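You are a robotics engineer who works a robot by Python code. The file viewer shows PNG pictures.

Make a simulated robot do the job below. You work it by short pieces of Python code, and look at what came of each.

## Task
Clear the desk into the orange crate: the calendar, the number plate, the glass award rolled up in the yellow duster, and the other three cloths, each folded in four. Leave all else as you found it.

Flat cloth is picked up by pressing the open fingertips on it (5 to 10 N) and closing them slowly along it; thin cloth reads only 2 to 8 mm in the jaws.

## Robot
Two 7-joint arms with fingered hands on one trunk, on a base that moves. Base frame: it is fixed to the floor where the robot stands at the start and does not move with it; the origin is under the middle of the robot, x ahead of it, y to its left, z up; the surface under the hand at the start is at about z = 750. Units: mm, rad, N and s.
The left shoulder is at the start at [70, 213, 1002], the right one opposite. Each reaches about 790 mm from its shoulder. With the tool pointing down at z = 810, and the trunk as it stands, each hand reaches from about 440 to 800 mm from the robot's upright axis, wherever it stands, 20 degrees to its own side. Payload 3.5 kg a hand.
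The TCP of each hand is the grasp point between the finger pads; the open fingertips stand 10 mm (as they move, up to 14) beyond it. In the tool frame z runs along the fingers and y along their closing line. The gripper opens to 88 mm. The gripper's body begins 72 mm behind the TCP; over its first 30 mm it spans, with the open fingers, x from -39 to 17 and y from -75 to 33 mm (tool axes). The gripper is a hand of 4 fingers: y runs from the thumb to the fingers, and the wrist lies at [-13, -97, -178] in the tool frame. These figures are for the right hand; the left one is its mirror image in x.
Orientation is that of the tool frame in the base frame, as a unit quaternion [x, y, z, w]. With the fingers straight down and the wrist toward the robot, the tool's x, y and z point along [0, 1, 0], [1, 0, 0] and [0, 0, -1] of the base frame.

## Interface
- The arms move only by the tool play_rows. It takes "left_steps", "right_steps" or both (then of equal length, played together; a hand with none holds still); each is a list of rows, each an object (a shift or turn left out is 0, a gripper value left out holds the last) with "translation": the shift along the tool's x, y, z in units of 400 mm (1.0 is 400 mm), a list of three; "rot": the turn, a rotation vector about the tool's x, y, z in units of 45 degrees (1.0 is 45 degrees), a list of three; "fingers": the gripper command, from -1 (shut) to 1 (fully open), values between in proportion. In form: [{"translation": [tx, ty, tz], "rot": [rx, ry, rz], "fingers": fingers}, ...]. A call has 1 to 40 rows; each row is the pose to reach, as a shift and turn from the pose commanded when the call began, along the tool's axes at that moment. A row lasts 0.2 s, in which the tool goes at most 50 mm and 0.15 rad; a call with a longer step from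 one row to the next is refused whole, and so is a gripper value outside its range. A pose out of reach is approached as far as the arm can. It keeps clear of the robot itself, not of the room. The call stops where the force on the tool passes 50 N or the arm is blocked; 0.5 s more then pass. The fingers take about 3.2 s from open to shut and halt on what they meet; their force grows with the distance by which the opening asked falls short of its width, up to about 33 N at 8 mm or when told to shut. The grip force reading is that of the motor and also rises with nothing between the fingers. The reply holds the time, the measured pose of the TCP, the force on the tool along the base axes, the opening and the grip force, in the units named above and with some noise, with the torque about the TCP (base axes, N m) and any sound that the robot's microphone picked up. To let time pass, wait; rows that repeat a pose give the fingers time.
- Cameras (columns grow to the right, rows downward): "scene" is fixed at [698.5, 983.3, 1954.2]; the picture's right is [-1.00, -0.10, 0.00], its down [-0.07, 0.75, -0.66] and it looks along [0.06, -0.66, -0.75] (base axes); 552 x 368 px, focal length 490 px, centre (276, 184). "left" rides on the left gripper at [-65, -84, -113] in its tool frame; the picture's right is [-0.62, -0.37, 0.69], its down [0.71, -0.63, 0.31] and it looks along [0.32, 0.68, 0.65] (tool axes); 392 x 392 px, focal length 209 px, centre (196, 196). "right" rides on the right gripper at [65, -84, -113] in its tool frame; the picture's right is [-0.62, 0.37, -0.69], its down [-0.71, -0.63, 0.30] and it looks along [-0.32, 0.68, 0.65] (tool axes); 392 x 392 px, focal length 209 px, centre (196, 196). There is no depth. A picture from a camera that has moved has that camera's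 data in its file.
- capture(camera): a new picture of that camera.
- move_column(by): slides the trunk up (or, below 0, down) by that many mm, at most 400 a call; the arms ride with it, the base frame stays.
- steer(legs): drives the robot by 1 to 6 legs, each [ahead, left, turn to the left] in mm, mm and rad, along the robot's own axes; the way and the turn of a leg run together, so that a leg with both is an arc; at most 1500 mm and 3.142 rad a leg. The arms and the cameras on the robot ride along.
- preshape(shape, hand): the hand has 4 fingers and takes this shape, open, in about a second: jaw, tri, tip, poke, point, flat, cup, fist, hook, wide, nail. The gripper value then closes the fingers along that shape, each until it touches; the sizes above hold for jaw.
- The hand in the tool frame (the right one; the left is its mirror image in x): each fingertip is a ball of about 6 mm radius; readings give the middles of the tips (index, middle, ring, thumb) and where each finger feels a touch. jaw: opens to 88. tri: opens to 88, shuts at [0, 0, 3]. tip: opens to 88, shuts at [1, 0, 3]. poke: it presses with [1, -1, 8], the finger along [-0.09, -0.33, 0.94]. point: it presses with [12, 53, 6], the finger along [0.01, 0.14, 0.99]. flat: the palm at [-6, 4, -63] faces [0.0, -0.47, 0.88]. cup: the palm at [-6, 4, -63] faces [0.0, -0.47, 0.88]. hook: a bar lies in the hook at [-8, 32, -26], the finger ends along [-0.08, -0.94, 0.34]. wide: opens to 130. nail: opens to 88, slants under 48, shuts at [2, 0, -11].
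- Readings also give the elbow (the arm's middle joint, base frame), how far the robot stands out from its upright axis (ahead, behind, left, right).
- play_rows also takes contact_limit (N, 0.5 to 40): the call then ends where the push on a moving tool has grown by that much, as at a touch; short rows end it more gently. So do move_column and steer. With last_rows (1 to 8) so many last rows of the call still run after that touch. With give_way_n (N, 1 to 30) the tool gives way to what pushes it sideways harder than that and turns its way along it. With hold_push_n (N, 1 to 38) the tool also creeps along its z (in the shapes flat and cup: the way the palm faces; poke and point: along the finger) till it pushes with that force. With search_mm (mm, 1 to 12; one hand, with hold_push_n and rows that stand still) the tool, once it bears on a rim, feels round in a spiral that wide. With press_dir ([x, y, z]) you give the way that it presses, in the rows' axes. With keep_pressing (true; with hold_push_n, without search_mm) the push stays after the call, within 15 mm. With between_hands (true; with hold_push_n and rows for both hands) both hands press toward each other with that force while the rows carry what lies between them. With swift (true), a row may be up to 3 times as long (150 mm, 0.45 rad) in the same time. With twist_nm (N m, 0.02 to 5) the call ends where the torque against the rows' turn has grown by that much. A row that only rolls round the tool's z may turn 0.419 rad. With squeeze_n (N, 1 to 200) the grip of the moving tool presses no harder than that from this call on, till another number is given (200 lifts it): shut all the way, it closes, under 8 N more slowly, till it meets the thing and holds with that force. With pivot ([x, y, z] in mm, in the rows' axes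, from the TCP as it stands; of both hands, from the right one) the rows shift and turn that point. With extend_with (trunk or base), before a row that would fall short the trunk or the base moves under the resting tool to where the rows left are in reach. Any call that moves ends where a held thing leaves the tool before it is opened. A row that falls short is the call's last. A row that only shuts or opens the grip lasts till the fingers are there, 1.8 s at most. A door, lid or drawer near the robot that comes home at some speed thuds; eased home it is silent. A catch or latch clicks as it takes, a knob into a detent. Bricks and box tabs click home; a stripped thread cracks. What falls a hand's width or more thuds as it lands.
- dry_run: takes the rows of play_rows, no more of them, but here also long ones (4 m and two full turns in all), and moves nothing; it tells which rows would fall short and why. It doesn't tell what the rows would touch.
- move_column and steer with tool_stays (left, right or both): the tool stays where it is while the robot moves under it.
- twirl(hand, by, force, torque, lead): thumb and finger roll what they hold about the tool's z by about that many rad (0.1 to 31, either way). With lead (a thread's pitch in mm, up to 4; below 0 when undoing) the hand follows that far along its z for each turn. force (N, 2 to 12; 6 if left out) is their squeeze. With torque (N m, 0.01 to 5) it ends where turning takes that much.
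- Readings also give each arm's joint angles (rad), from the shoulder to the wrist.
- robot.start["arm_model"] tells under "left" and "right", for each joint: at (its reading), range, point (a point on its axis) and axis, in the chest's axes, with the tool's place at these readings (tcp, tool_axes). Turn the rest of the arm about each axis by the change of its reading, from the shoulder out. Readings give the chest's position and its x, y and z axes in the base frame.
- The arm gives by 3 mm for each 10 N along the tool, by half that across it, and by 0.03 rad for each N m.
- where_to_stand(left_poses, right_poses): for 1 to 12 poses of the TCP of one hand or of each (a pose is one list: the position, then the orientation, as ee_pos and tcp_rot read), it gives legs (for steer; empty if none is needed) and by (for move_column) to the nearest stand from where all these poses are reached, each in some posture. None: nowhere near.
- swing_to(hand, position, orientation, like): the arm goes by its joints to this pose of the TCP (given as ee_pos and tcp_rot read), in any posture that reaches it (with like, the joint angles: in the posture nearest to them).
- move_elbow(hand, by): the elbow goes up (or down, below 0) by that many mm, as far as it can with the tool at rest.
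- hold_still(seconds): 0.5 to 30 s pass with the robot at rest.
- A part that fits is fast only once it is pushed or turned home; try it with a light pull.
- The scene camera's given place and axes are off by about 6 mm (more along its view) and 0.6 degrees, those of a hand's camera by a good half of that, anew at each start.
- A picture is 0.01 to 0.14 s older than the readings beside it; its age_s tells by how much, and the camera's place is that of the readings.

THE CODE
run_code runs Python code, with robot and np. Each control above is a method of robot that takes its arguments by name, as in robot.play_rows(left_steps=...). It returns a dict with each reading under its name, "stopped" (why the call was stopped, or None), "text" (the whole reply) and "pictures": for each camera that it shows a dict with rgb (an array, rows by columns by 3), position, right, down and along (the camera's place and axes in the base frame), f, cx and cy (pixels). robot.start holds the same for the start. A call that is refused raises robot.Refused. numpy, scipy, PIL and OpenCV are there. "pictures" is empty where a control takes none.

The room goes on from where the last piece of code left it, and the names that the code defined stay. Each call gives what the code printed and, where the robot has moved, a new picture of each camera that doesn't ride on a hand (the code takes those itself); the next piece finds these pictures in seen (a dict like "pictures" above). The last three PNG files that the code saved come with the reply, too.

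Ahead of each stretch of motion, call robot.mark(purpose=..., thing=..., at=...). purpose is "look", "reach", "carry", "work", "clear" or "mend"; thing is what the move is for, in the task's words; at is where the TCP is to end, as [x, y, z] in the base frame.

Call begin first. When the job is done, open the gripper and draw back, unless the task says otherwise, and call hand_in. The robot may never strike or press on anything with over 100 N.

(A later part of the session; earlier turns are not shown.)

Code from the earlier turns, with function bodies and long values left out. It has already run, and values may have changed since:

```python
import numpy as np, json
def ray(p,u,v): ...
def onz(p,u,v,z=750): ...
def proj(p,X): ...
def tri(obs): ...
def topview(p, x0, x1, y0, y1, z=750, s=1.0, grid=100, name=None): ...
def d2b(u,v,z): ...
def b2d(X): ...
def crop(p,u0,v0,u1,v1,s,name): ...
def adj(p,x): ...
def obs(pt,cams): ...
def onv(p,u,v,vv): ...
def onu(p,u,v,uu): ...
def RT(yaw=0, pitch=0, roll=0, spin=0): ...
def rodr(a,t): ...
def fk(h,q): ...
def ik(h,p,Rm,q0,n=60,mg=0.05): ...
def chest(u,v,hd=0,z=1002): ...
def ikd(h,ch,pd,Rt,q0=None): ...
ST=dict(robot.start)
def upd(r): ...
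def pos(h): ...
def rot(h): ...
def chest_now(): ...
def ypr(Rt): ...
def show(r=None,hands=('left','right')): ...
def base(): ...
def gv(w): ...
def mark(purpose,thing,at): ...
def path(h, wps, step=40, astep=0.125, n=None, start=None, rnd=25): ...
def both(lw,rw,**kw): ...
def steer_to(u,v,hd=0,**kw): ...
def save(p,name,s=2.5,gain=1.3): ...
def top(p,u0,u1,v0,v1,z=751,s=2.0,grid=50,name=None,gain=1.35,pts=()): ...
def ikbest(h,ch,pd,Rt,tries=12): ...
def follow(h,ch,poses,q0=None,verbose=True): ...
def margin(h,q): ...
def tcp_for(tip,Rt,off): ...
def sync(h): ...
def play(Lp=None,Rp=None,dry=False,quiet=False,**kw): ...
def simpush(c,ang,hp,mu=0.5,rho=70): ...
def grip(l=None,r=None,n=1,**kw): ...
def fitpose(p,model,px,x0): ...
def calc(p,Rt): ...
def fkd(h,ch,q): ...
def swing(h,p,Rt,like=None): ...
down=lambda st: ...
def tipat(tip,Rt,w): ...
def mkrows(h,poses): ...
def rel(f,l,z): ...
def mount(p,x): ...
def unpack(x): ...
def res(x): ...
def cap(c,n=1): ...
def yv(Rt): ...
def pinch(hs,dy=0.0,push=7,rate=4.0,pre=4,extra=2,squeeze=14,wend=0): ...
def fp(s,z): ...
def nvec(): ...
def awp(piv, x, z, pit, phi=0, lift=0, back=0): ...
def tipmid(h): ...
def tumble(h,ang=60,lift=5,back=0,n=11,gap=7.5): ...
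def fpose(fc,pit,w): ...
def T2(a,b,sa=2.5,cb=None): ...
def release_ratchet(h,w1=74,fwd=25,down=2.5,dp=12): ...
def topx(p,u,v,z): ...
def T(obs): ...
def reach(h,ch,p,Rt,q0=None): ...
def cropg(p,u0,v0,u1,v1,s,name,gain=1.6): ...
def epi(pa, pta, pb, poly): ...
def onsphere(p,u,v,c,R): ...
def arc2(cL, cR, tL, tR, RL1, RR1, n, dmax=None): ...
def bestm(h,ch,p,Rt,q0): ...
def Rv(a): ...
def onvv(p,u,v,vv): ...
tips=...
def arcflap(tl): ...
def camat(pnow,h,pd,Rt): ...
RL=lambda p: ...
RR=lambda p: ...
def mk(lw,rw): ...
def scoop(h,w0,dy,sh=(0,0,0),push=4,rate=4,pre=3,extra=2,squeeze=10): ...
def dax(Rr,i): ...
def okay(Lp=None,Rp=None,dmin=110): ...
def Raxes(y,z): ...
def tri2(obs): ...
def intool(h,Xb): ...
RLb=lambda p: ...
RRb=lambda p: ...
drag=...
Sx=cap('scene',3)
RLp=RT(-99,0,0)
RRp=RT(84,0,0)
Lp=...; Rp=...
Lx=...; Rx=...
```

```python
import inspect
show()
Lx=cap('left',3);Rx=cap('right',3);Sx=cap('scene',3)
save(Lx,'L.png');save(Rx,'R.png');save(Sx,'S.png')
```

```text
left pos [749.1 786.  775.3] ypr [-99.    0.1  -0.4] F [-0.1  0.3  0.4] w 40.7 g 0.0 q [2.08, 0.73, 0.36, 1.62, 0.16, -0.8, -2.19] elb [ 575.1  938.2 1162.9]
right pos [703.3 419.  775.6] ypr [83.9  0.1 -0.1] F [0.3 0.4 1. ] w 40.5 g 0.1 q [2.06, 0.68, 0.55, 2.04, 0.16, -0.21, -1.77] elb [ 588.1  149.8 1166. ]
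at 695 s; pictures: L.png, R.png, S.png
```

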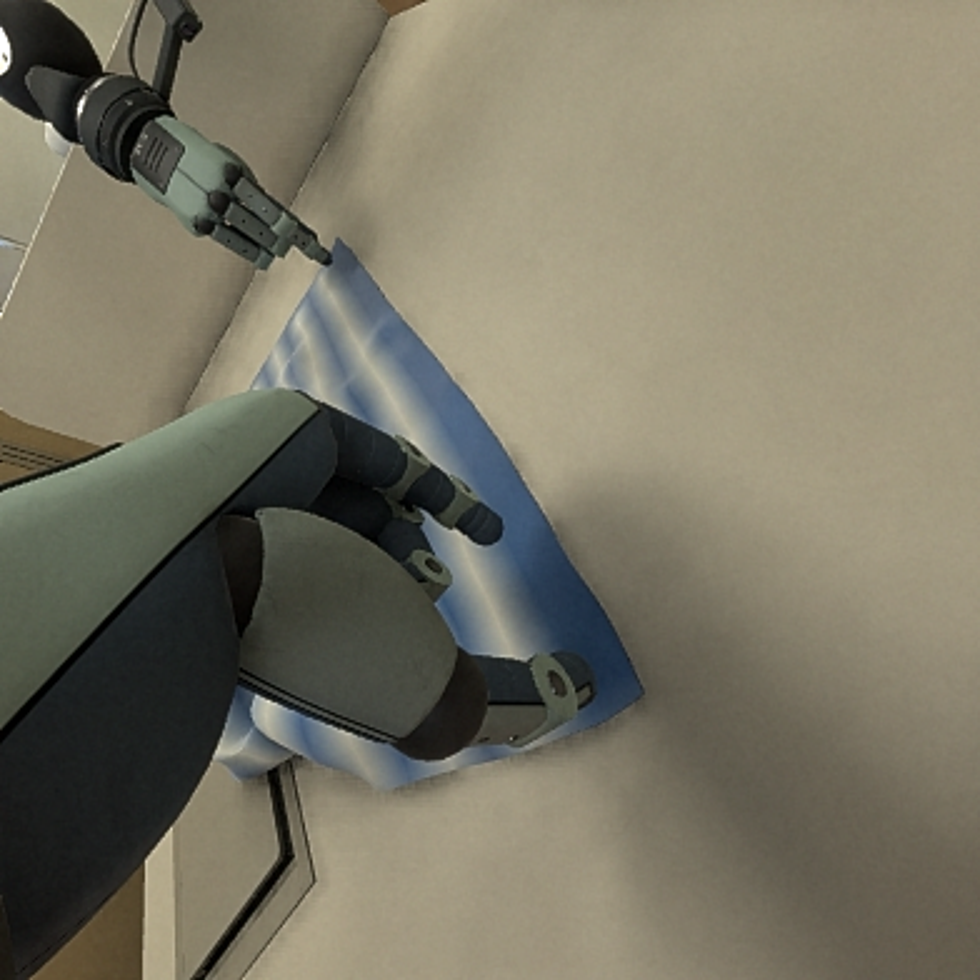

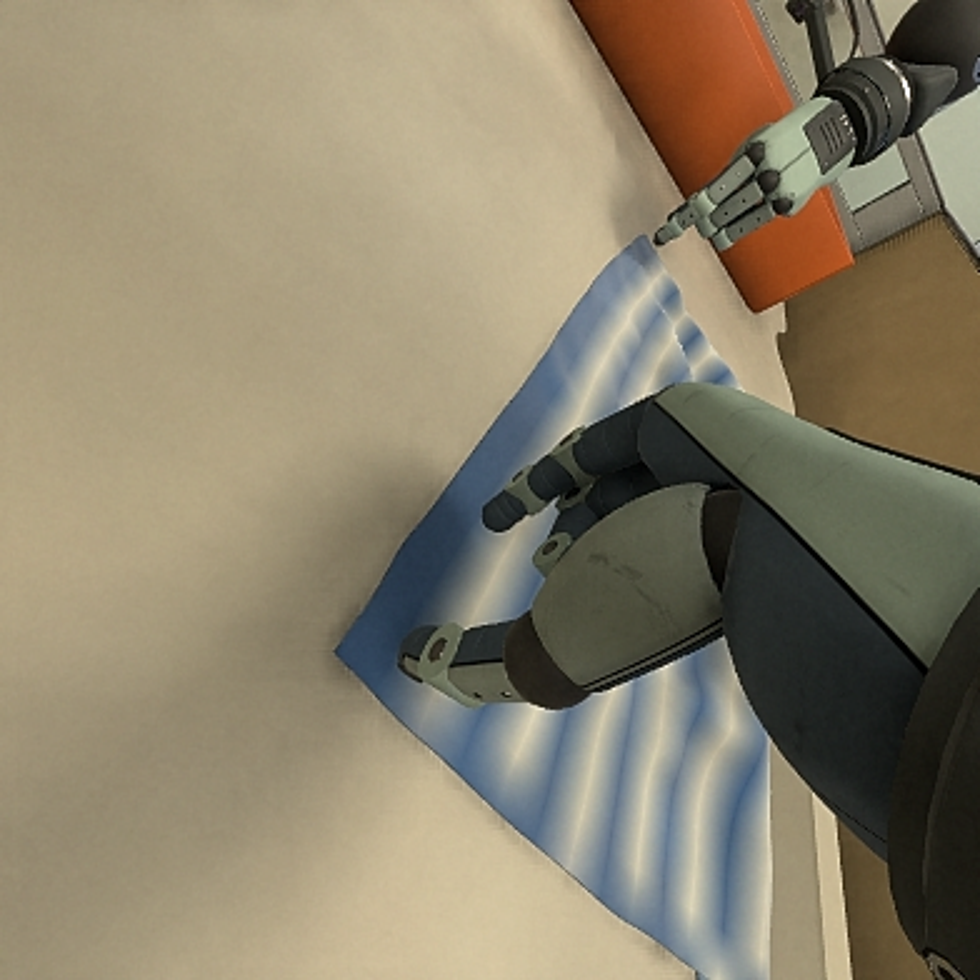

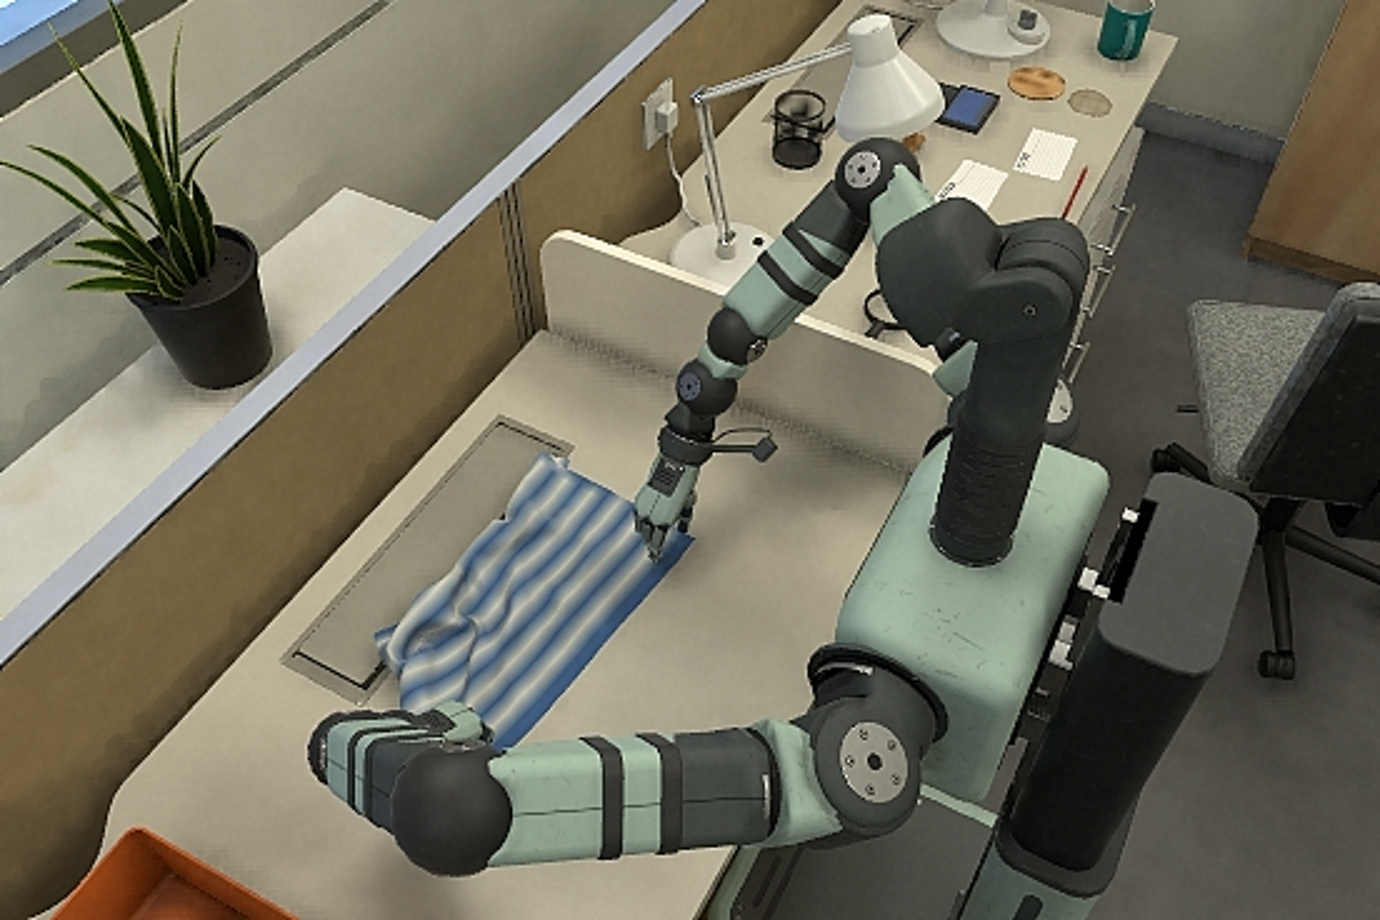

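```python
mark('reach','blue striped cloth',(749,784,757))
Lp=[(np.array([749.3,785,767.]),RLp,None),(np.array([749.,784,759.]),RLp,None)]
Rp=[(np.array([703.6,420,767.]),RRp,None),(np.array([703.8,421,759.5]),RRp,None)]
r=play(Lp,Rp)
mark('work','blue striped cloth',(747,770,756))
r=pinch(['left','right'],dy=15,push=7,squeeze=13)
Lx=cap('left',3);Rx=cap('right',3)
save(Lx,'L.png');save(Rx,'R.png')
```

```text
stopped: None | t 695.8 | ["left joints allow a turn about the tool's z of: [1.92, -5.76]", "right joints allow a turn about the tool's z of: [1.047, -1.92]"]
left pos [749.1 783.3 759.1] ypr [-99.   -0.2  -0.1] F [0.1 0.3 0.2] w 40.7 g 0.0 q [2.03, 0.72, 0.37, 1.61, 0.14, -0.77, -2.19] elb [ 581.6  935.6 1153.1]
right pos [703.  421.4 761.1] ypr [83.9 -0.1  0.3] F [0.6 0.1 3.2] w 40.0 g 0.0 q [2.01, 0.66, 0.55, 2.01, 0.14, -0.2, -1.77] elb [ 594.8  154.7 1157.1]
stopped: None | t 699.7 | ["left joints allow a turn about the tool's z of: [1.92, -5.76]", "right joints allow a turn about the tool's z of: [1.047, -1.92]"]
left pos [747.5 768.9 754.4] ypr [-99.   -0.2  -0.1] F [-0.2  1.7  7. ] w 9.7 g 12.9 q [2.01, 0.7, 0.39, 1.62, 0.13, -0.73, -2.17] elb [ 585.8  931.1 1151.1]
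right pos [704.4 436.3 759.6] ypr [83.8 -0.1  0.2] F [-0.7  0.1  7.7] w 5.5 g 12.5 q [1.99, 0.62, 0.57, 2.0, 0.13, -0.18, -1.74] elb [ 604.   166.3 1155. ]
[[-0.7, 5.8, 1.9], [7.2, -1.9, -49.9], [20.7, -4.2, -55.5], [-0.8, -6.3, 1.1]] None
[[1.7, 1.2, 0.1], [-7.3, -1.7, -49.5], [-21.0, -4.1, -54.9], [-2.2, -5.4, 1.1]] None
at 700 s; pictures: scene, L.png, R.png
```

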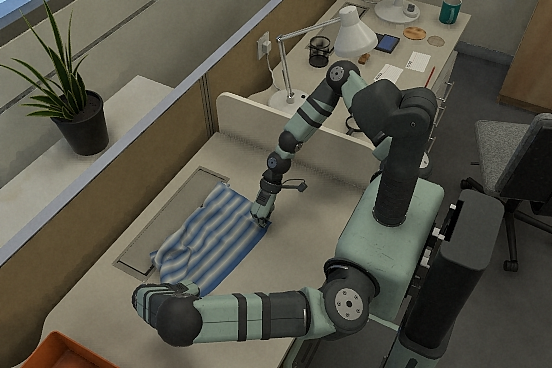

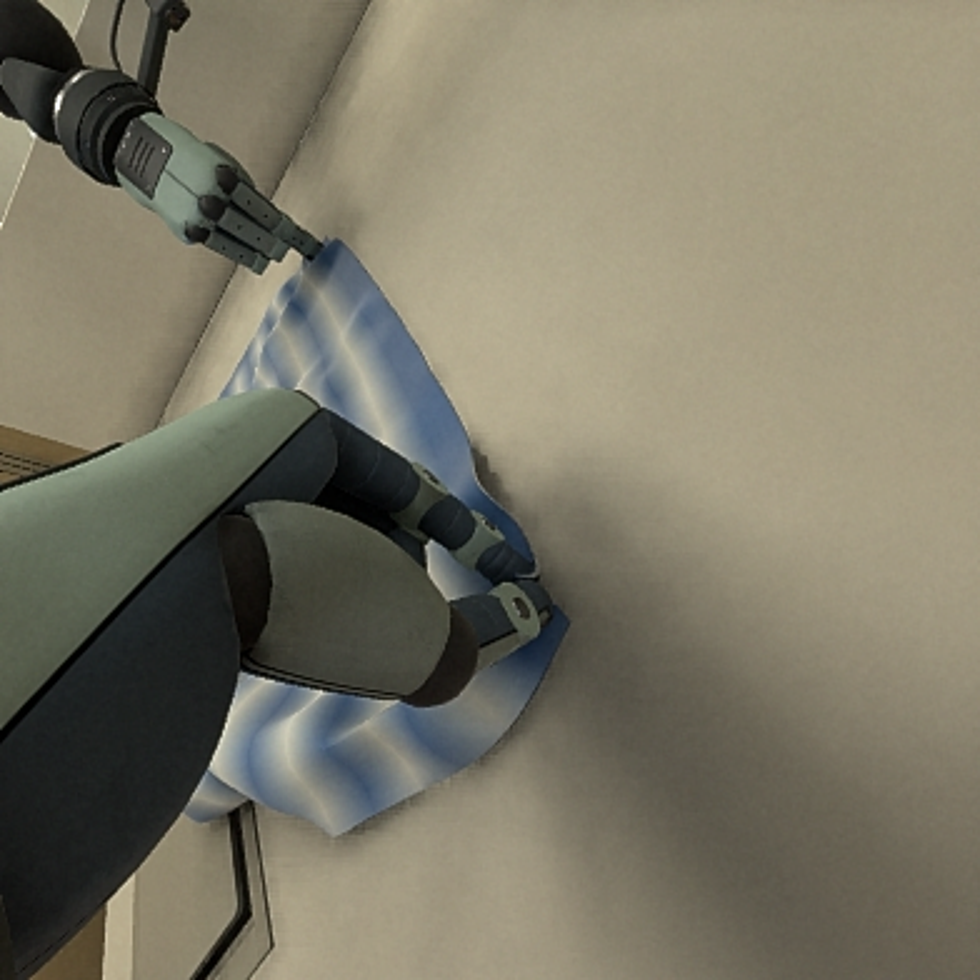

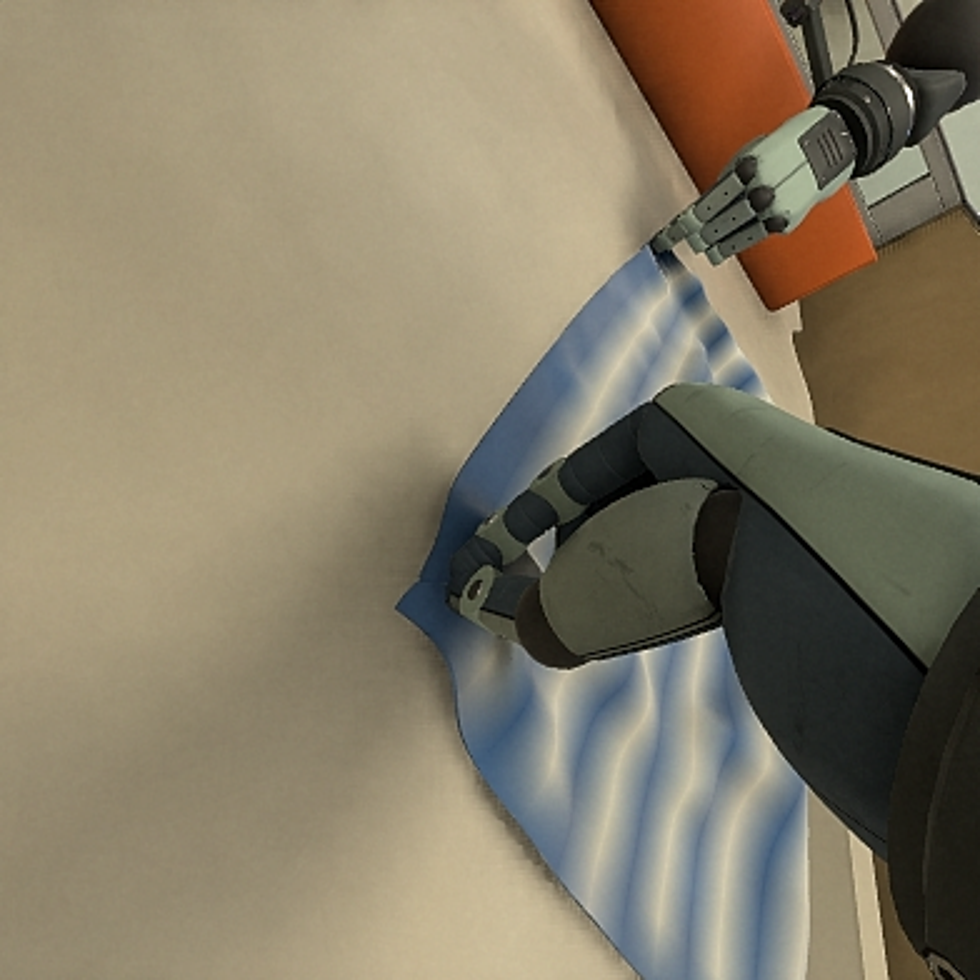

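```python
mark('carry','blue striped cloth',(745,769,810))
pl=pos('left');pr=pos('right')
Lp=[(np.array([pl[0]-i*0.5,pl[1],pl[2]+dz]),RLp,None) for i,dz in enumerate((6,14,26,42,58))]
Rp=[(np.array([pr[0]+i*0.5,pr[1],pl[2]+2+dz]),RRp,None) for i,dz in enumerate((8,14,26,42,58))]
r=play(Lp,Rp)
for h in ('left','right'): print(r[h+'_fingertips'])
Lx=cap('left',3);Rx=cap('right',3)
save(Lx,'L.png');save(Rx,'R.png')
```

```text
left cmd off [-0.6 -0.3 -2.5]
right cmd off [ 0.5  0.  -2.9]
stopped: stopped in row 4 (right hand): the held thing left the tool; the commanded pose is now the measured one | t 700.8 | ["left joints allow a turn about the tool's z of: [1.745, -5.76]", "right joints allow a turn about the tool's z of: [5.061, -1.92]", 'stopped in row 4 (right hand): the held thing left the tool; the commanded pose is now the measured one']
left pos [746.8 768.9 781.5] ypr [-99.    0.3   0.3] F [ 0.  -0.1  0.3] w 9.2 g 12.3 q [2.1, 0.72, 0.37, 1.67, 0.15, -0.76, -2.15] elb [ 574.9  935.9 1168.8]
right pos [704.7 435.8 783.8] ypr [84.4  0.1 -0.1] F [0.  0.4 0.9] w 0.0 g 10.8 q [2.07, 0.64, 0.58, 2.04, 0.16, -0.2, -1.72] elb [ 594.4  160.9 1172. ]
[[-0.7, 5.8, 1.9], [7.2, -1.9, -49.9], [20.8, -3.2, -55.2], [-0.8, -6.3, 1.1]]
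[[1.4, 4.5, 4.5], [-6.7, -3.0, -39.7], [-21.3, -5.9, -46.2], [-0.6, -4.9, 3.4]]
at 701 s; pictures: scene, L.png, R.png
```

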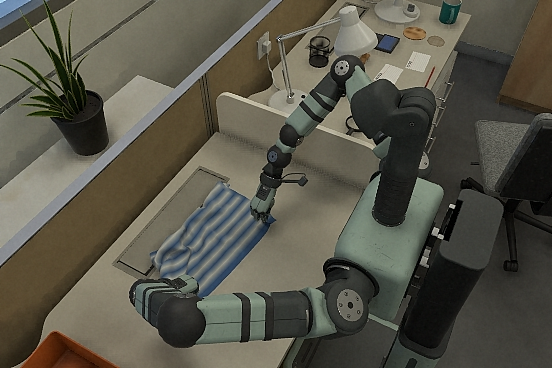

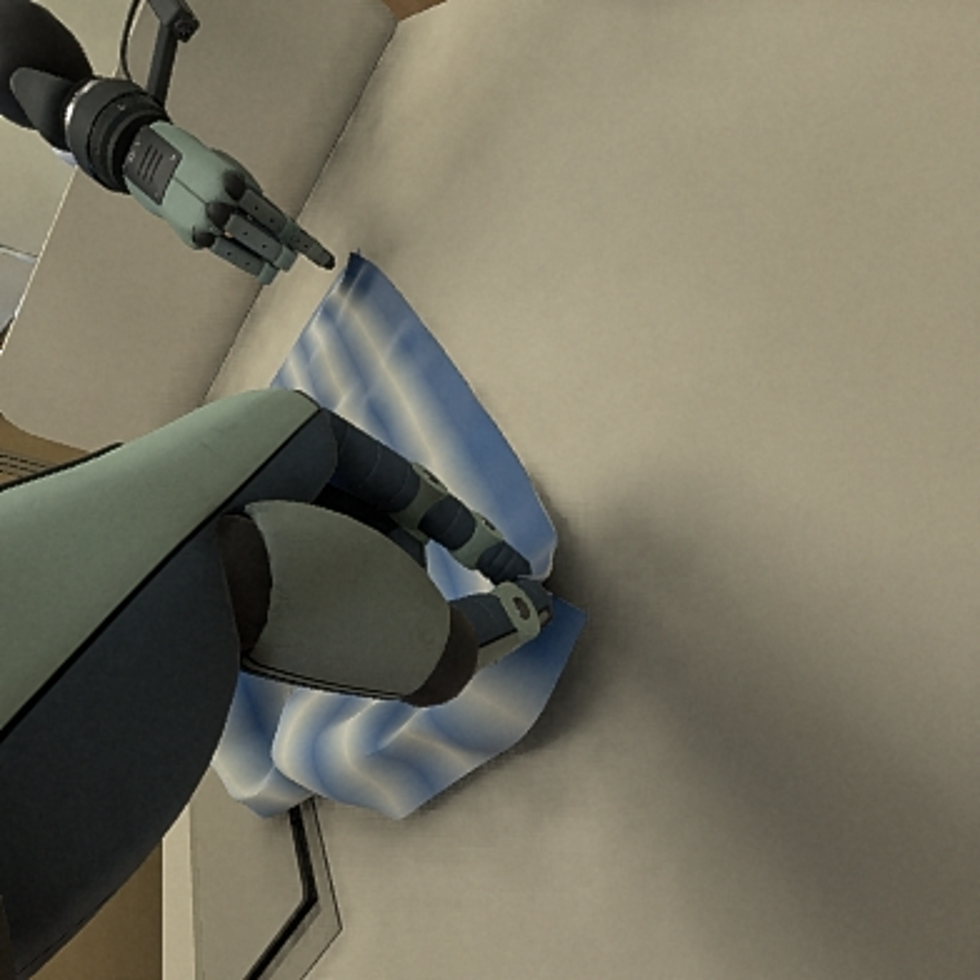

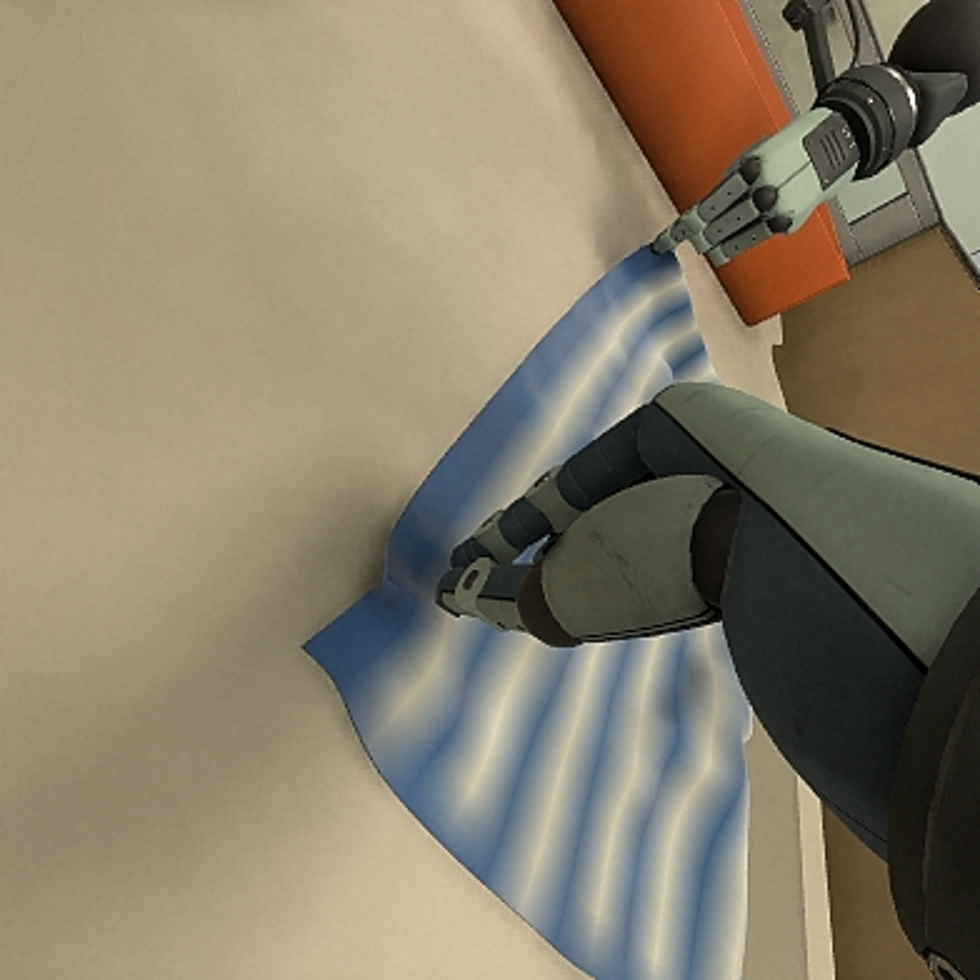

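```python
top(Rx,640,800,360,540,z=751,s=5,grid=20,name='tR.png')
Sx=cap('scene',4)
top(Sx,600,1000,340,880,z=751,s=2,grid=50,name='tS.png')
for px in ((302,648),(383,585),(388,550),(395,520),(340,690),(370,755),(420,820),(450,445)):
    print(px,b2d(onz(Rx,px[0]/2.5,px[1]/2.5,751)).round(1))
```

```text
(302, 648) [683.2 404.  751. ]
(383, 585) [695.7 434.4 751. ]
(388, 550) [691.2 445.7 751. ]
(395, 520) [688.  456.6 751. ]
(340, 690) [699.5 400.3 751. ]
(370, 755) [717.4 390.1 751. ]
(420, 820) [742.3 382.4 751. ]
(450, 445) [692.2 502.  751. ]
at 701 s; pictures: tR.png, tS.png
```

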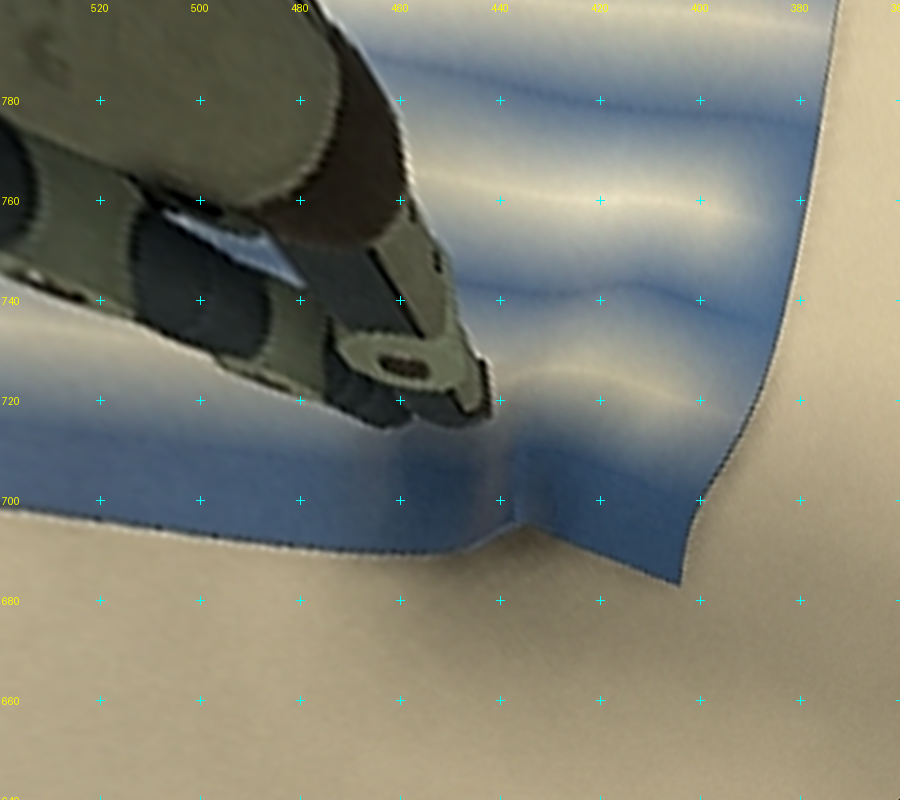

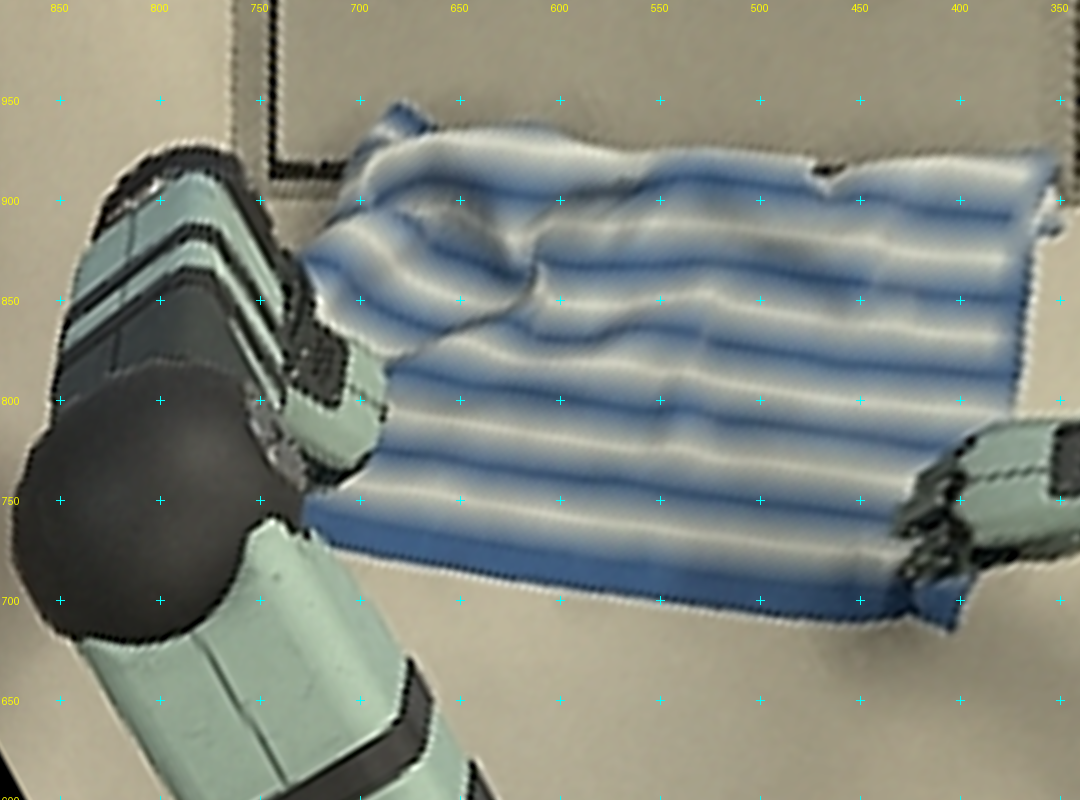

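```python
mark('mend','blue striped cloth',(699,433,759))
RR1=RT(88,0,0)
Rp=[(np.array([702,435,783.]),RT(85,0,0),gv(10)),(np.array([701,434.5,782.]),RT(86,0,0),gv(20)),(np.array([700,434,781.]),RT(87,0,0),gv(30)),(np.array([699,433.5,779.]),RR1,gv(38)),(np.array([698.5,433.5,777.]),RR1,gv(38)),(np.array([698.5,433.5,774.]),RR1,gv(38)),(np.array([698.5,433.5,771.]),RR1,gv(38))]
r=play(None,Rp)
print(r['right_fingertips'])
Rx=cap('right',3)
tp=tips('right');print(np.round(tp,1))
top(Rx,650,770,380,500,z=751,s=7,grid=20,name='tR.png',pts=[(p[0],p[1]) for p in (tp[0],tp[3])])
save(Rx,'R.png')
```

```text
stopped: None | t 702.6 | ["right joints allow a turn about the tool's z of: [1.222, -1.92]"]
right pos [698.5 433.5 771. ] ypr [87.8  0.1  0.1] F [0.2 0.5 0.9] w 36.5 g 0.0 q [2.04, 0.62, 0.56, 2.02, 0.14, -0.23, -1.78] elb [ 598.6  163.9 1165. ]
[[0.1, 24.9, 3.8], [-6.7, -3.0, -39.7], [-21.4, -5.5, -47.1], [-0.7, -24.9, 2.0]]
[[699.3 458.4 767.2]
 [705.1 430.1 810.7]
 [719.7 427.1 818. ]
 [698.2 408.6 769. ]]
at 703 s; pictures: scene, tR.png, R.png
```

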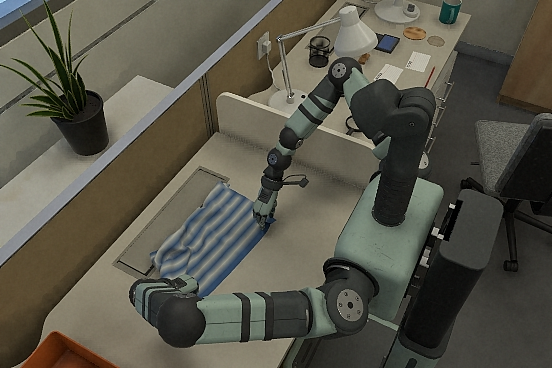

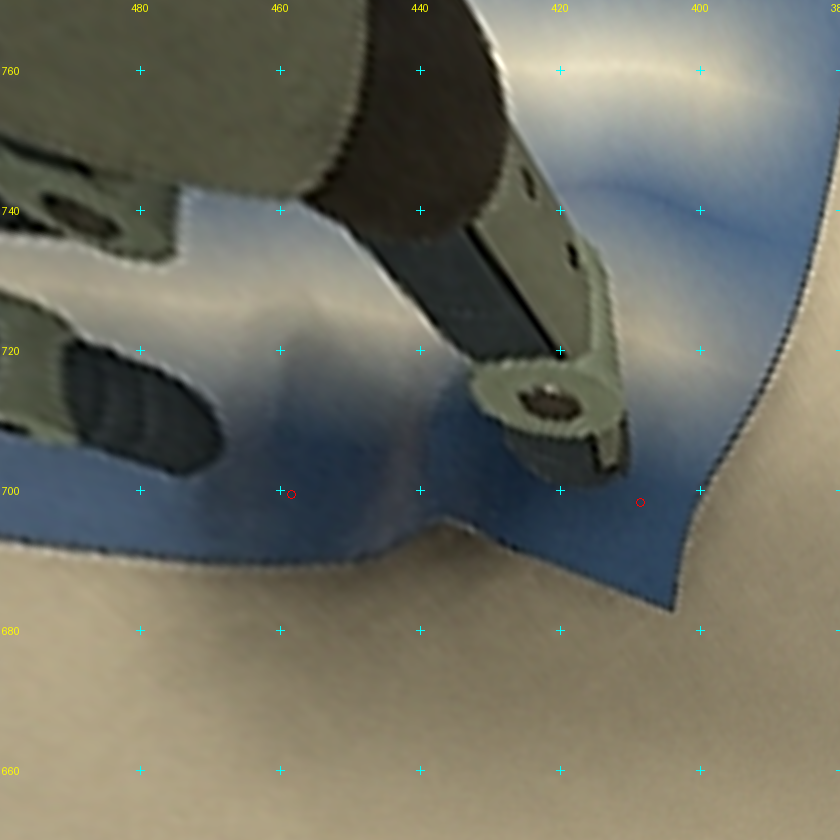

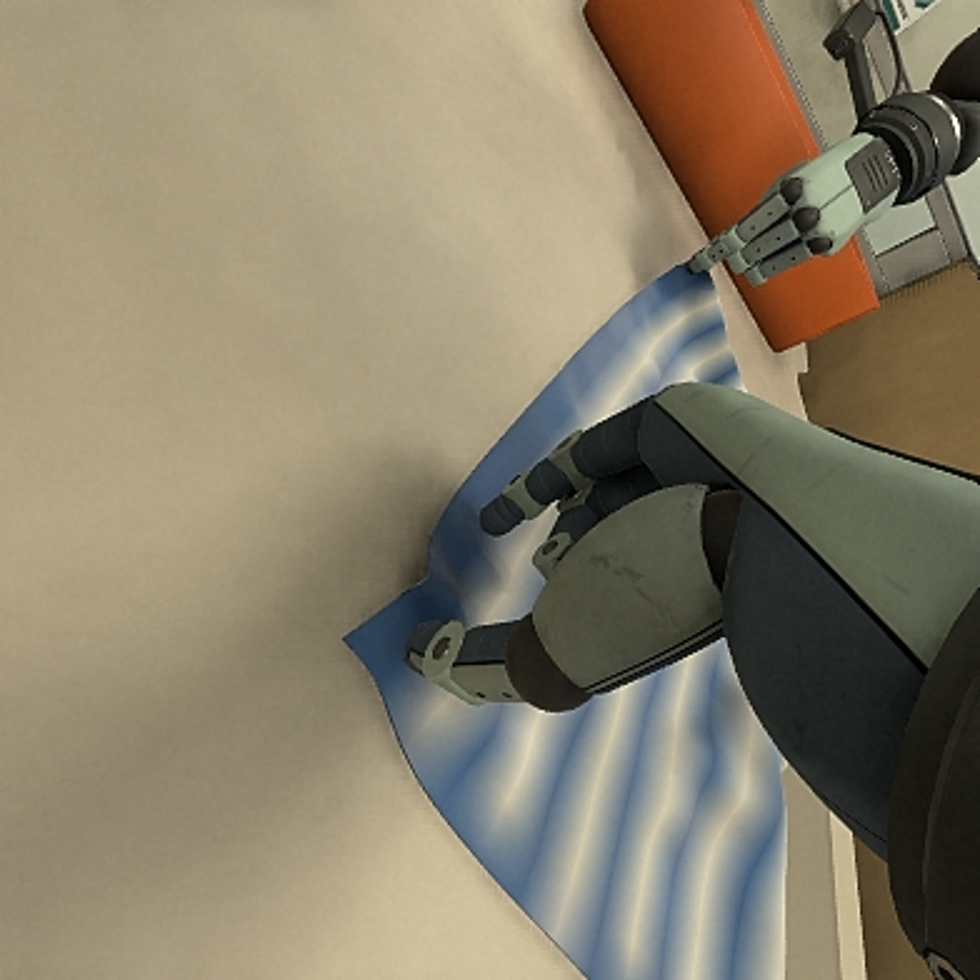

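```python
r=play(None,[(np.array([697.5,433.5,765.]),RR1,None),(np.array([697.,433.5,760.5]),RR1,None)])
r=pinch(['right'],dy=9,push=7,squeeze=13,rate=3.5)
Rx=cap('right',3)
save(Rx,'R.png')
```

```text
stopped: None | t 703.5 | ["right joints allow a turn about the tool's z of: [1.047, -1.92]"]
right pos [697.  433.9 761.5] ypr [88.2 -0.1 -0.1] F [0.2 0.6 3.5] w 36.8 g 0.0 q [2.01, 0.61, 0.55, 2.01, 0.12, -0.22, -1.8] elb [ 602.7  166.7 1160. ]
stopped: None | t 708.4 | ["right joints allow a turn about the tool's z of: [1.047, -1.92]"]
right pos [697.6 442.8 759.7] ypr [88.2 -0.1 -0.1] F [ 0.4 -0.4  5.1] w 9.9 g 12.8 q [2.0, 0.59, 0.56, 2.0, 0.12, -0.2, -1.78] elb [ 607.3  174.  1157.9]
[[2.3, 6.6, 1.8], [-6.5, -1.7, -49.0], [-20.8, -4.3, -54.6], [1.7, -5.0, 0.7]] None
at 708 s; pictures: scene, R.png
```

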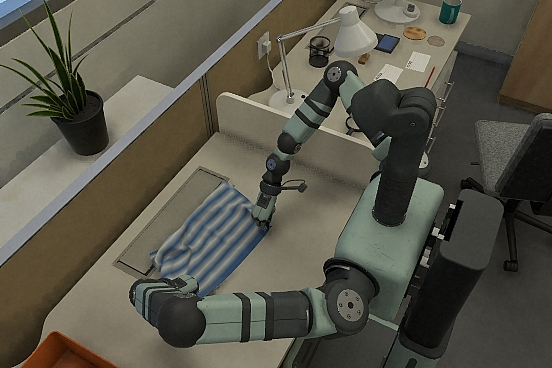

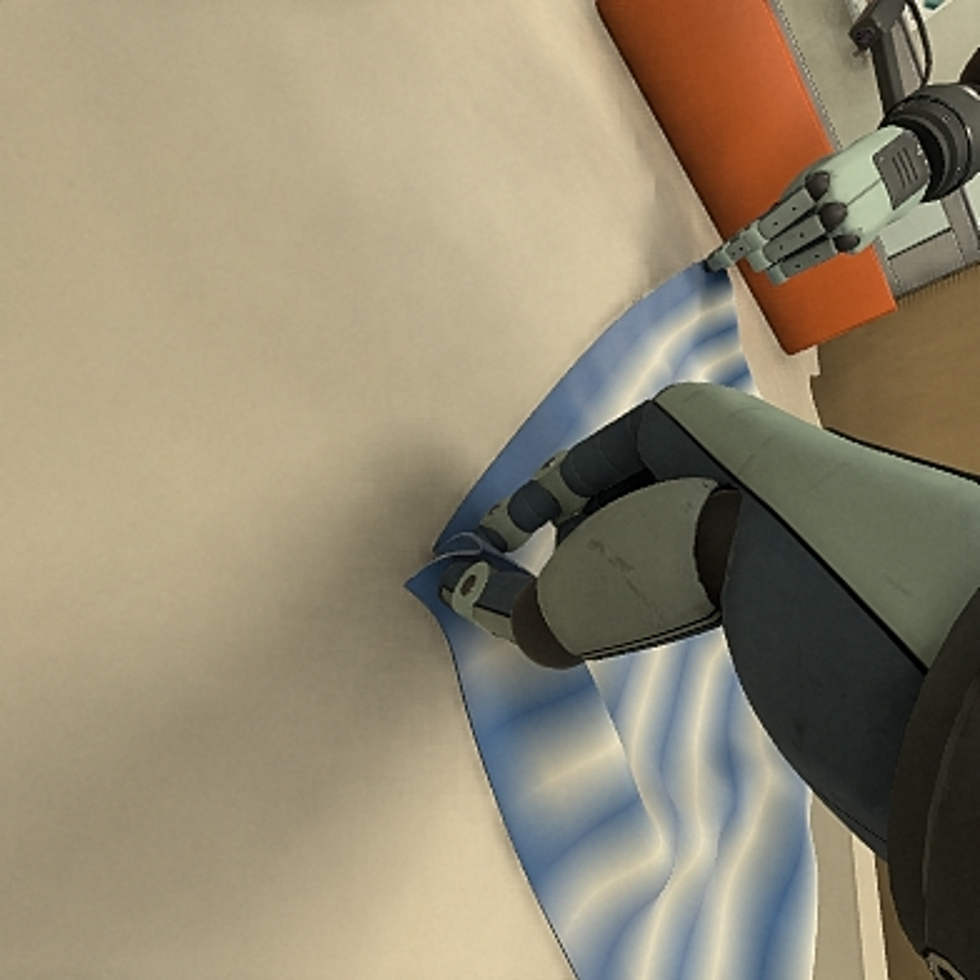

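```python
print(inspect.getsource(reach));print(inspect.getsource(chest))
print(base(), ST.get('robot_extent'), [k for k in ST.keys() if not k.startswith(('left','right'))])
print(ST['text'][-900:])
```

```text
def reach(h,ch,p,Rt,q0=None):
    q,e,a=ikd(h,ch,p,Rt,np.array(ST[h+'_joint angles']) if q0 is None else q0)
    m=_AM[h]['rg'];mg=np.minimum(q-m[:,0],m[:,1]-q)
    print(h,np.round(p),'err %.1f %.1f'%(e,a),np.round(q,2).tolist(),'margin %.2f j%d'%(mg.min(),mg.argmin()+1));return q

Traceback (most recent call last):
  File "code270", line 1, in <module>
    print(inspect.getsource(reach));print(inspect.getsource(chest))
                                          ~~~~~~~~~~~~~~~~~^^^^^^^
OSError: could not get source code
at 708 s; pictures: none, as the robot has not moved
```

```python
print(base(), [k for k in ST.keys() if not k.startswith(('left','right'))])
print(ST['text'][-1200:])
for bv in (536,606):
    print('--- base v',bv)
    qL=qR=None
    for (bu,hu,hz,tl) in ((298,700,950,0),(0,390,890,0),(0,500,830,0),(200,790,830,0),(200,790,800,-15),(200,650,900,15),(200,530,770,25),(150,530,770,25),(100,530,770,25),(100,530,770,0)):
        ch=chest(bu,bv,0,1075)
        print(bu,tl,end=' ');qL=reach('left',ch,(hu,771,hz),Rv(tl)*RT(-90),qL)
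        print(bu,tl,end=' ');qR=reach('right',ch,(hu,441,hz),Rv(tl)*RT(90),qR)
```

```text
chest [ 297.9  536.3 1075.2] hd 0.1 [478.1, 382.5, -0.399] [-638.0, 202.0]
None ['stopped', 'text', 't', 'trunk travel left (down, up)', 'robot x, y, heading', 'stands out', 'chest position', 'chest axes', 'pictures', 'arm_model', 'stopped in row 5 (right hand)', 'stopped in row 4 (right hand)', 'stopped in row 7 (right hand)', 'stopped in row 6 (right hand)', 'stopped in row 12 (left hand)', 'stopped in row 6 (left hand)', 'stopped in row 7 (left hand)', 'stopped in row 4 (left hand)', 'stopped in row 5 (left hand)']
416.0, 781.7]
left_tcp_rot: [0.961, -0.276, 0.002, 0.003]
left_force: [-0.1, -0.1, 0.2]
left_mean force: [-0.08, -0.16, 0.18]
left_moment: [0.04, -0.01, -0.01]
left_gripper_width: 8.5
left_grasp_force: 13.2
left_shape: tip
left_fingertips: [[-0.7, 5.8, 1.9], [7.2, -1.9, -49.9], [20.8, -3.2, -55.2], [-1.3, -4.6, 1.3]]
left_joint angles: [2.105, 0.719, 0.37, 1.672, 0.15, -0.759, -2.15]
left_elbow: [894.9, 636.9, 1168.8]
right_ee_pos: [815.1, 135.0, 759.7]
right_tcp_rot: [0.215, 0.977, -0.001, 0.001]
right_force: [0.2, -0.5, 5.1]
right_mean force: [0.24, -0.84, 7.58]
right_moment: [-0.09, 0.02, -0.01]
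right_gripper_width: 9.9
right_grasp_force: 12.8
right_shape: tip
right_fingertips: [[2.3, 6.6, 1.8], [-6.5, -1.7, -49.0], [-20.8, -4.3, -54.6], [1.7, -5.0, 0.7]]
right_joint angles: [1.997, 0.586, 0.565, 2.004, 0.12, -0.201, -1.78]
right_elbow: [627.0, -77.1, 1157.9]
right joints allow a turn about the tool's z of: [1.047, -1.92]
trunk travel left (down, up): [-638.0, 202.0]
robot x, y, heading: [478.1, 382.5, -0.399]
stands out: [530.0, 260.0, 470.0, 440.0]
chest position: [483.8, 377.3, 1075.2]
chest axes: [[0.9214, -0.3887, -0.0028], [0.3887, 0.9214, -0.0003], [0.0027, -0.0008, 1.0]]
--- base v 536
298 0 left [700 771 950] err 0.3 0.0 [2.74, 0.87, 0.3, 1.97, 0.41, -0.87, -1.91] margin 0.23 j1
298 0 right [700 441 950] err 0.2 0.0 [2.49, 0.66, 0.68, 2.06, 0.3, -0.61, -1.52] margin 0.45 j4
0 0 left [390 771 890] err 0.1 0.0 [2.63, 0.91, 0.25, 2.04, 0.37, -0.72, -1.98] margin 0.34 j1
0 0 right [390 441 890] err 0.1 0.0 [2.37, 0.66, 0.63, 2.13, 0.25, -0.44, -1.6] margin 0.39 j4
0 0 left [500 771 830] err 0.1 0.0 [2.13, 0.69, 0.45, 1.52, 0.18, -0.84, -1.97] margin 0.84 j1
0 0 right [500 441 830] err 0.0 0.0 [2.05, 0.47, 0.64, 1.6, 0.16, -0.61, -1.71] margin 0.87 j2
200 0 left [790 771 830] err 0.1 0.0 [1.85, 0.48, 0.57, 0.93, 0.11, -1.14, -1.91] margin 0.87 j6
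200 0 right [790 441 830] err 0.1 0.0 [1.85, 0.28, 0.67, 1.04, 0.13, -0.92, -1.71] margin 0.68 j2
200 -15 left [790 771 800] err 16.5 1.0 [1.55, 0.31, 0.59, 0.38, -0.0, -1.55, -1.68] margin 0.35 j4
200 -15 right [790 441 800] err 0.2 0.1 [1.51, 0.05, 0.66, 0.3, 0.1, -1.46, -1.58] margin 0.27 j4
200 15 left [650 771 900] err 0.1 0.0 [2.65, 0.78, 0.11, 1.99, 0.04, -0.57, -2.0] margin 0.32 j1
200 15 right [650 441 900] err 0.0 0.0 [2.31, 0.7, 0.74, 2.07, 0.33, -0.27, -1.78] margin 0.44 j4
200 25 left [530 771 770] err 0.0 0.0 [2.59, 1.12, -0.28, 2.39, -0.06, -0.01, -2.63] margin 0.13 j4
200 25 right [530 441 770] err 4.7 0.9 [1.63, 1.01, 0.96, 2.46, 0.33, 0.48, -2.31] margin 0.05 j4
150 25 left [530 771 770] err 0.1 0.0 [2.4, 1.1, 0.02, 2.24, 0.02, -0.08, -2.53] margin 0.28 j4
150 25 right [530 441 770] err 0.0 0.0 [1.67, 0.96, 1.0, 2.33, 0.36, 0.37, -2.27] margin 0.19 j4
100 25 left [530 771 770] err 0.2 0.0 [2.24, 1.01, 0.2, 2.07, -0.01, -0.16, -2.43] margin 0.44 j4
100 25 right [530 441 770] err 0.0 0.0 [1.68, 0.89, 1.02, 2.15, 0.36, 0.23, -2.26] margin 0.37 j4
100 0 left [530 771 770] err 0.0 0.0 [2.13, 0.79, 0.33, 1.79, 0.13, -0.6, -2.06] margin 0.73 j4
100 0 right [530 441 770] err 0.0 0.0 [1.72, 0.73, 1.06, 1.84, 0.57, -0.29, -1.97] margin 0.67 j4
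--- base v 606
298 0 left [700 771 950] err 0.2 0.0 [2.62, 0.79, 0.49, 2.05, 0.34, -0.73, -1.7] margin 0.35 j1
298 0 right [700 441 950] err 0.0 0.0 [2.61, 0.8, 0.52, 2.05, 0.37, -0.73, -1.71] margin 0.36 j1
0 0 left [390 771 890] err 0.1 0.0 [2.5, 0.81, 0.44, 2.11, 0.3, -0.57, -1.78] margin 0.40 j4
0 0 right [390 441 890] err 0.1 0.0 [2.49, 0.82, 0.47, 2.11, 0.32, -0.57, -1.79] margin 0.40 j4
0 0 left [500 771 830] err 0.0 0.0 [2.1, 0.59, 0.53, 1.59, 0.15, -0.72, -1.83] margin 0.87 j1
0 0 right [500 441 830] err 0.0 0.0 [2.09, 0.6, 0.55, 1.59, 0.17, -0.71, -1.84] margin 0.88 j1
200 0 left [790 771 830] err 0.1 0.0 [1.86, 0.4, 0.61, 1.02, 0.11, -1.01, -1.8] margin 0.80 j2
200 0 right [790 441 830] err 0.1 0.0 [1.86, 0.4, 0.62, 1.02, 0.13, -1.01, -1.81] margin 0.80 j2
200 -15 left [790 771 800] err 0.4 0.1 [1.46, 0.14, 0.63, 0.2, 0.0, -1.58, -1.59] margin 0.16 j4
200 -15 right [790 441 800] err 0.4 0.1 [1.47, 0.14, 0.63, 0.2, -0.0, -1.58, -1.59] margin 0.16 j4
200 15 left [650 771 900] err 0.0 0.0 [2.59, 0.42, 0.01, 2.06, -0.36, -0.4, -1.73] margin 0.38 j1
200 15 right [650 441 900] err 0.0 0.0 [2.59, 0.41, 0.01, 2.06, -0.36, -0.4, -1.73] margin 0.38 j1
200 25 left [530 771 770] err 0.8 0.2 [2.08, 0.22, -0.41, 2.46, -1.07, 0.27, -2.47] margin 0.05 j4
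200 25 right [530 441 770] err 0.8 0.2 [2.05, 0.13, -0.47, 2.46, -1.18, 0.28, -2.46] margin 0.05 j4
150 25 left [530 771 770] err 0.1 0.0 [2.12, 0.13, -0.37, 2.29, -1.03, 0.22, -2.22] margin 0.22 j4
150 25 right [530 441 770] err 0.1 0.0 [2.08, 0.04, -0.44, 2.29, -1.14, 0.24, -2.2] margin 0.22 j4
100 25 left [530 771 770] err 0.1 0.0 [2.11, 0.09, -0.34, 2.1, -0.99, 0.16, -2.02] margin 0.41 j4
100 25 right [530 441 770] err 0.1 0.0 [2.08, -0.0, -0.42, 2.09, -1.1, 0.19, -1.99] margin 0.37 j5
100 0 left [530 771 770] err 0.1 0.0 [2.09, 0.06, -0.31, 1.79, -0.92, -0.32, -1.49] margin 0.46 j2
100 0 right [530 441 770] err 0.2 0.0 [2.06, -0.02, -0.4, 1.78, -1.05, -0.28, -1.44] margin 0.38 j2
at 708 s; pictures: none, as the robot has not moved
```

```python
for px,z in (((1277,665),20),((1165,460),20),((1192,305),480),((1230,460),480)):
    print(px,b2d(onz(Sx,px[0]/2.5,px[1]/2.5,z)).round(0))
mark('carry','blue striped cloth',(700,770,950))
pl=pos('left');pr=pos('right')
# right first comes up level with the left, then both rise together
Lp=[(pl,RLp,None)]*2+[(pl+[0,0,4],RLp,None)]
Rp=[(pr+[0,0,dz],RR1,None) for dz in (7,16,27)]
L2,R2=arc2(Lp[-1][0],Rp[-1][0],(705,769,880),(695,440,880),RT(-92),RT(89),5,0)
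Lp+=L2;Rp+=R2
if okay(Lp,Rp): r=play(Lp,Rp)
Lx=cap('left',3);Rx=cap('right',3)
save(Lx,'L.png');save(Rx,'R.png')
```

```text
(1277, 665) [-116. -348.   20.]
(1165, 460) [ 188. -741.   20.]
(1192, 305) [ 255. -668.  480.]
(1230, 460) [ 114. -333.  480.]
TCP spacing 329..330
right cmd off [ 0.2 -0.3 -2.5]
right cmd off [ 0.2 -0.3 -2.5]
stopped: None | t 710.6 | ["left joints allow a turn about the tool's z of: [1.745, -5.411]", "right joints allow a turn about the tool's z of: [5.061, -1.92]"]
left pos [705.6 769.4 879.4] ypr [-92.1  -0.2  -0.3] F [-0.3 -0.2  0.2] w 8.5 g 13.1 q [2.54, 0.84, 0.28, 1.97, 0.31, -0.74, -1.99] elb [ 501.1  964.4 1226. ]
right pos [695.4 440.7 880.5] ypr [88.9 -0.2 -0. ] F [-0.1  0.6  0.7] w 9.2 g 12.8 q [2.36, 0.65, 0.6, 2.12, 0.23, -0.41, -1.6] elb [ 554.6  157.2 1232.9]
at 711 s; pictures: scene, L.png, R.png
```

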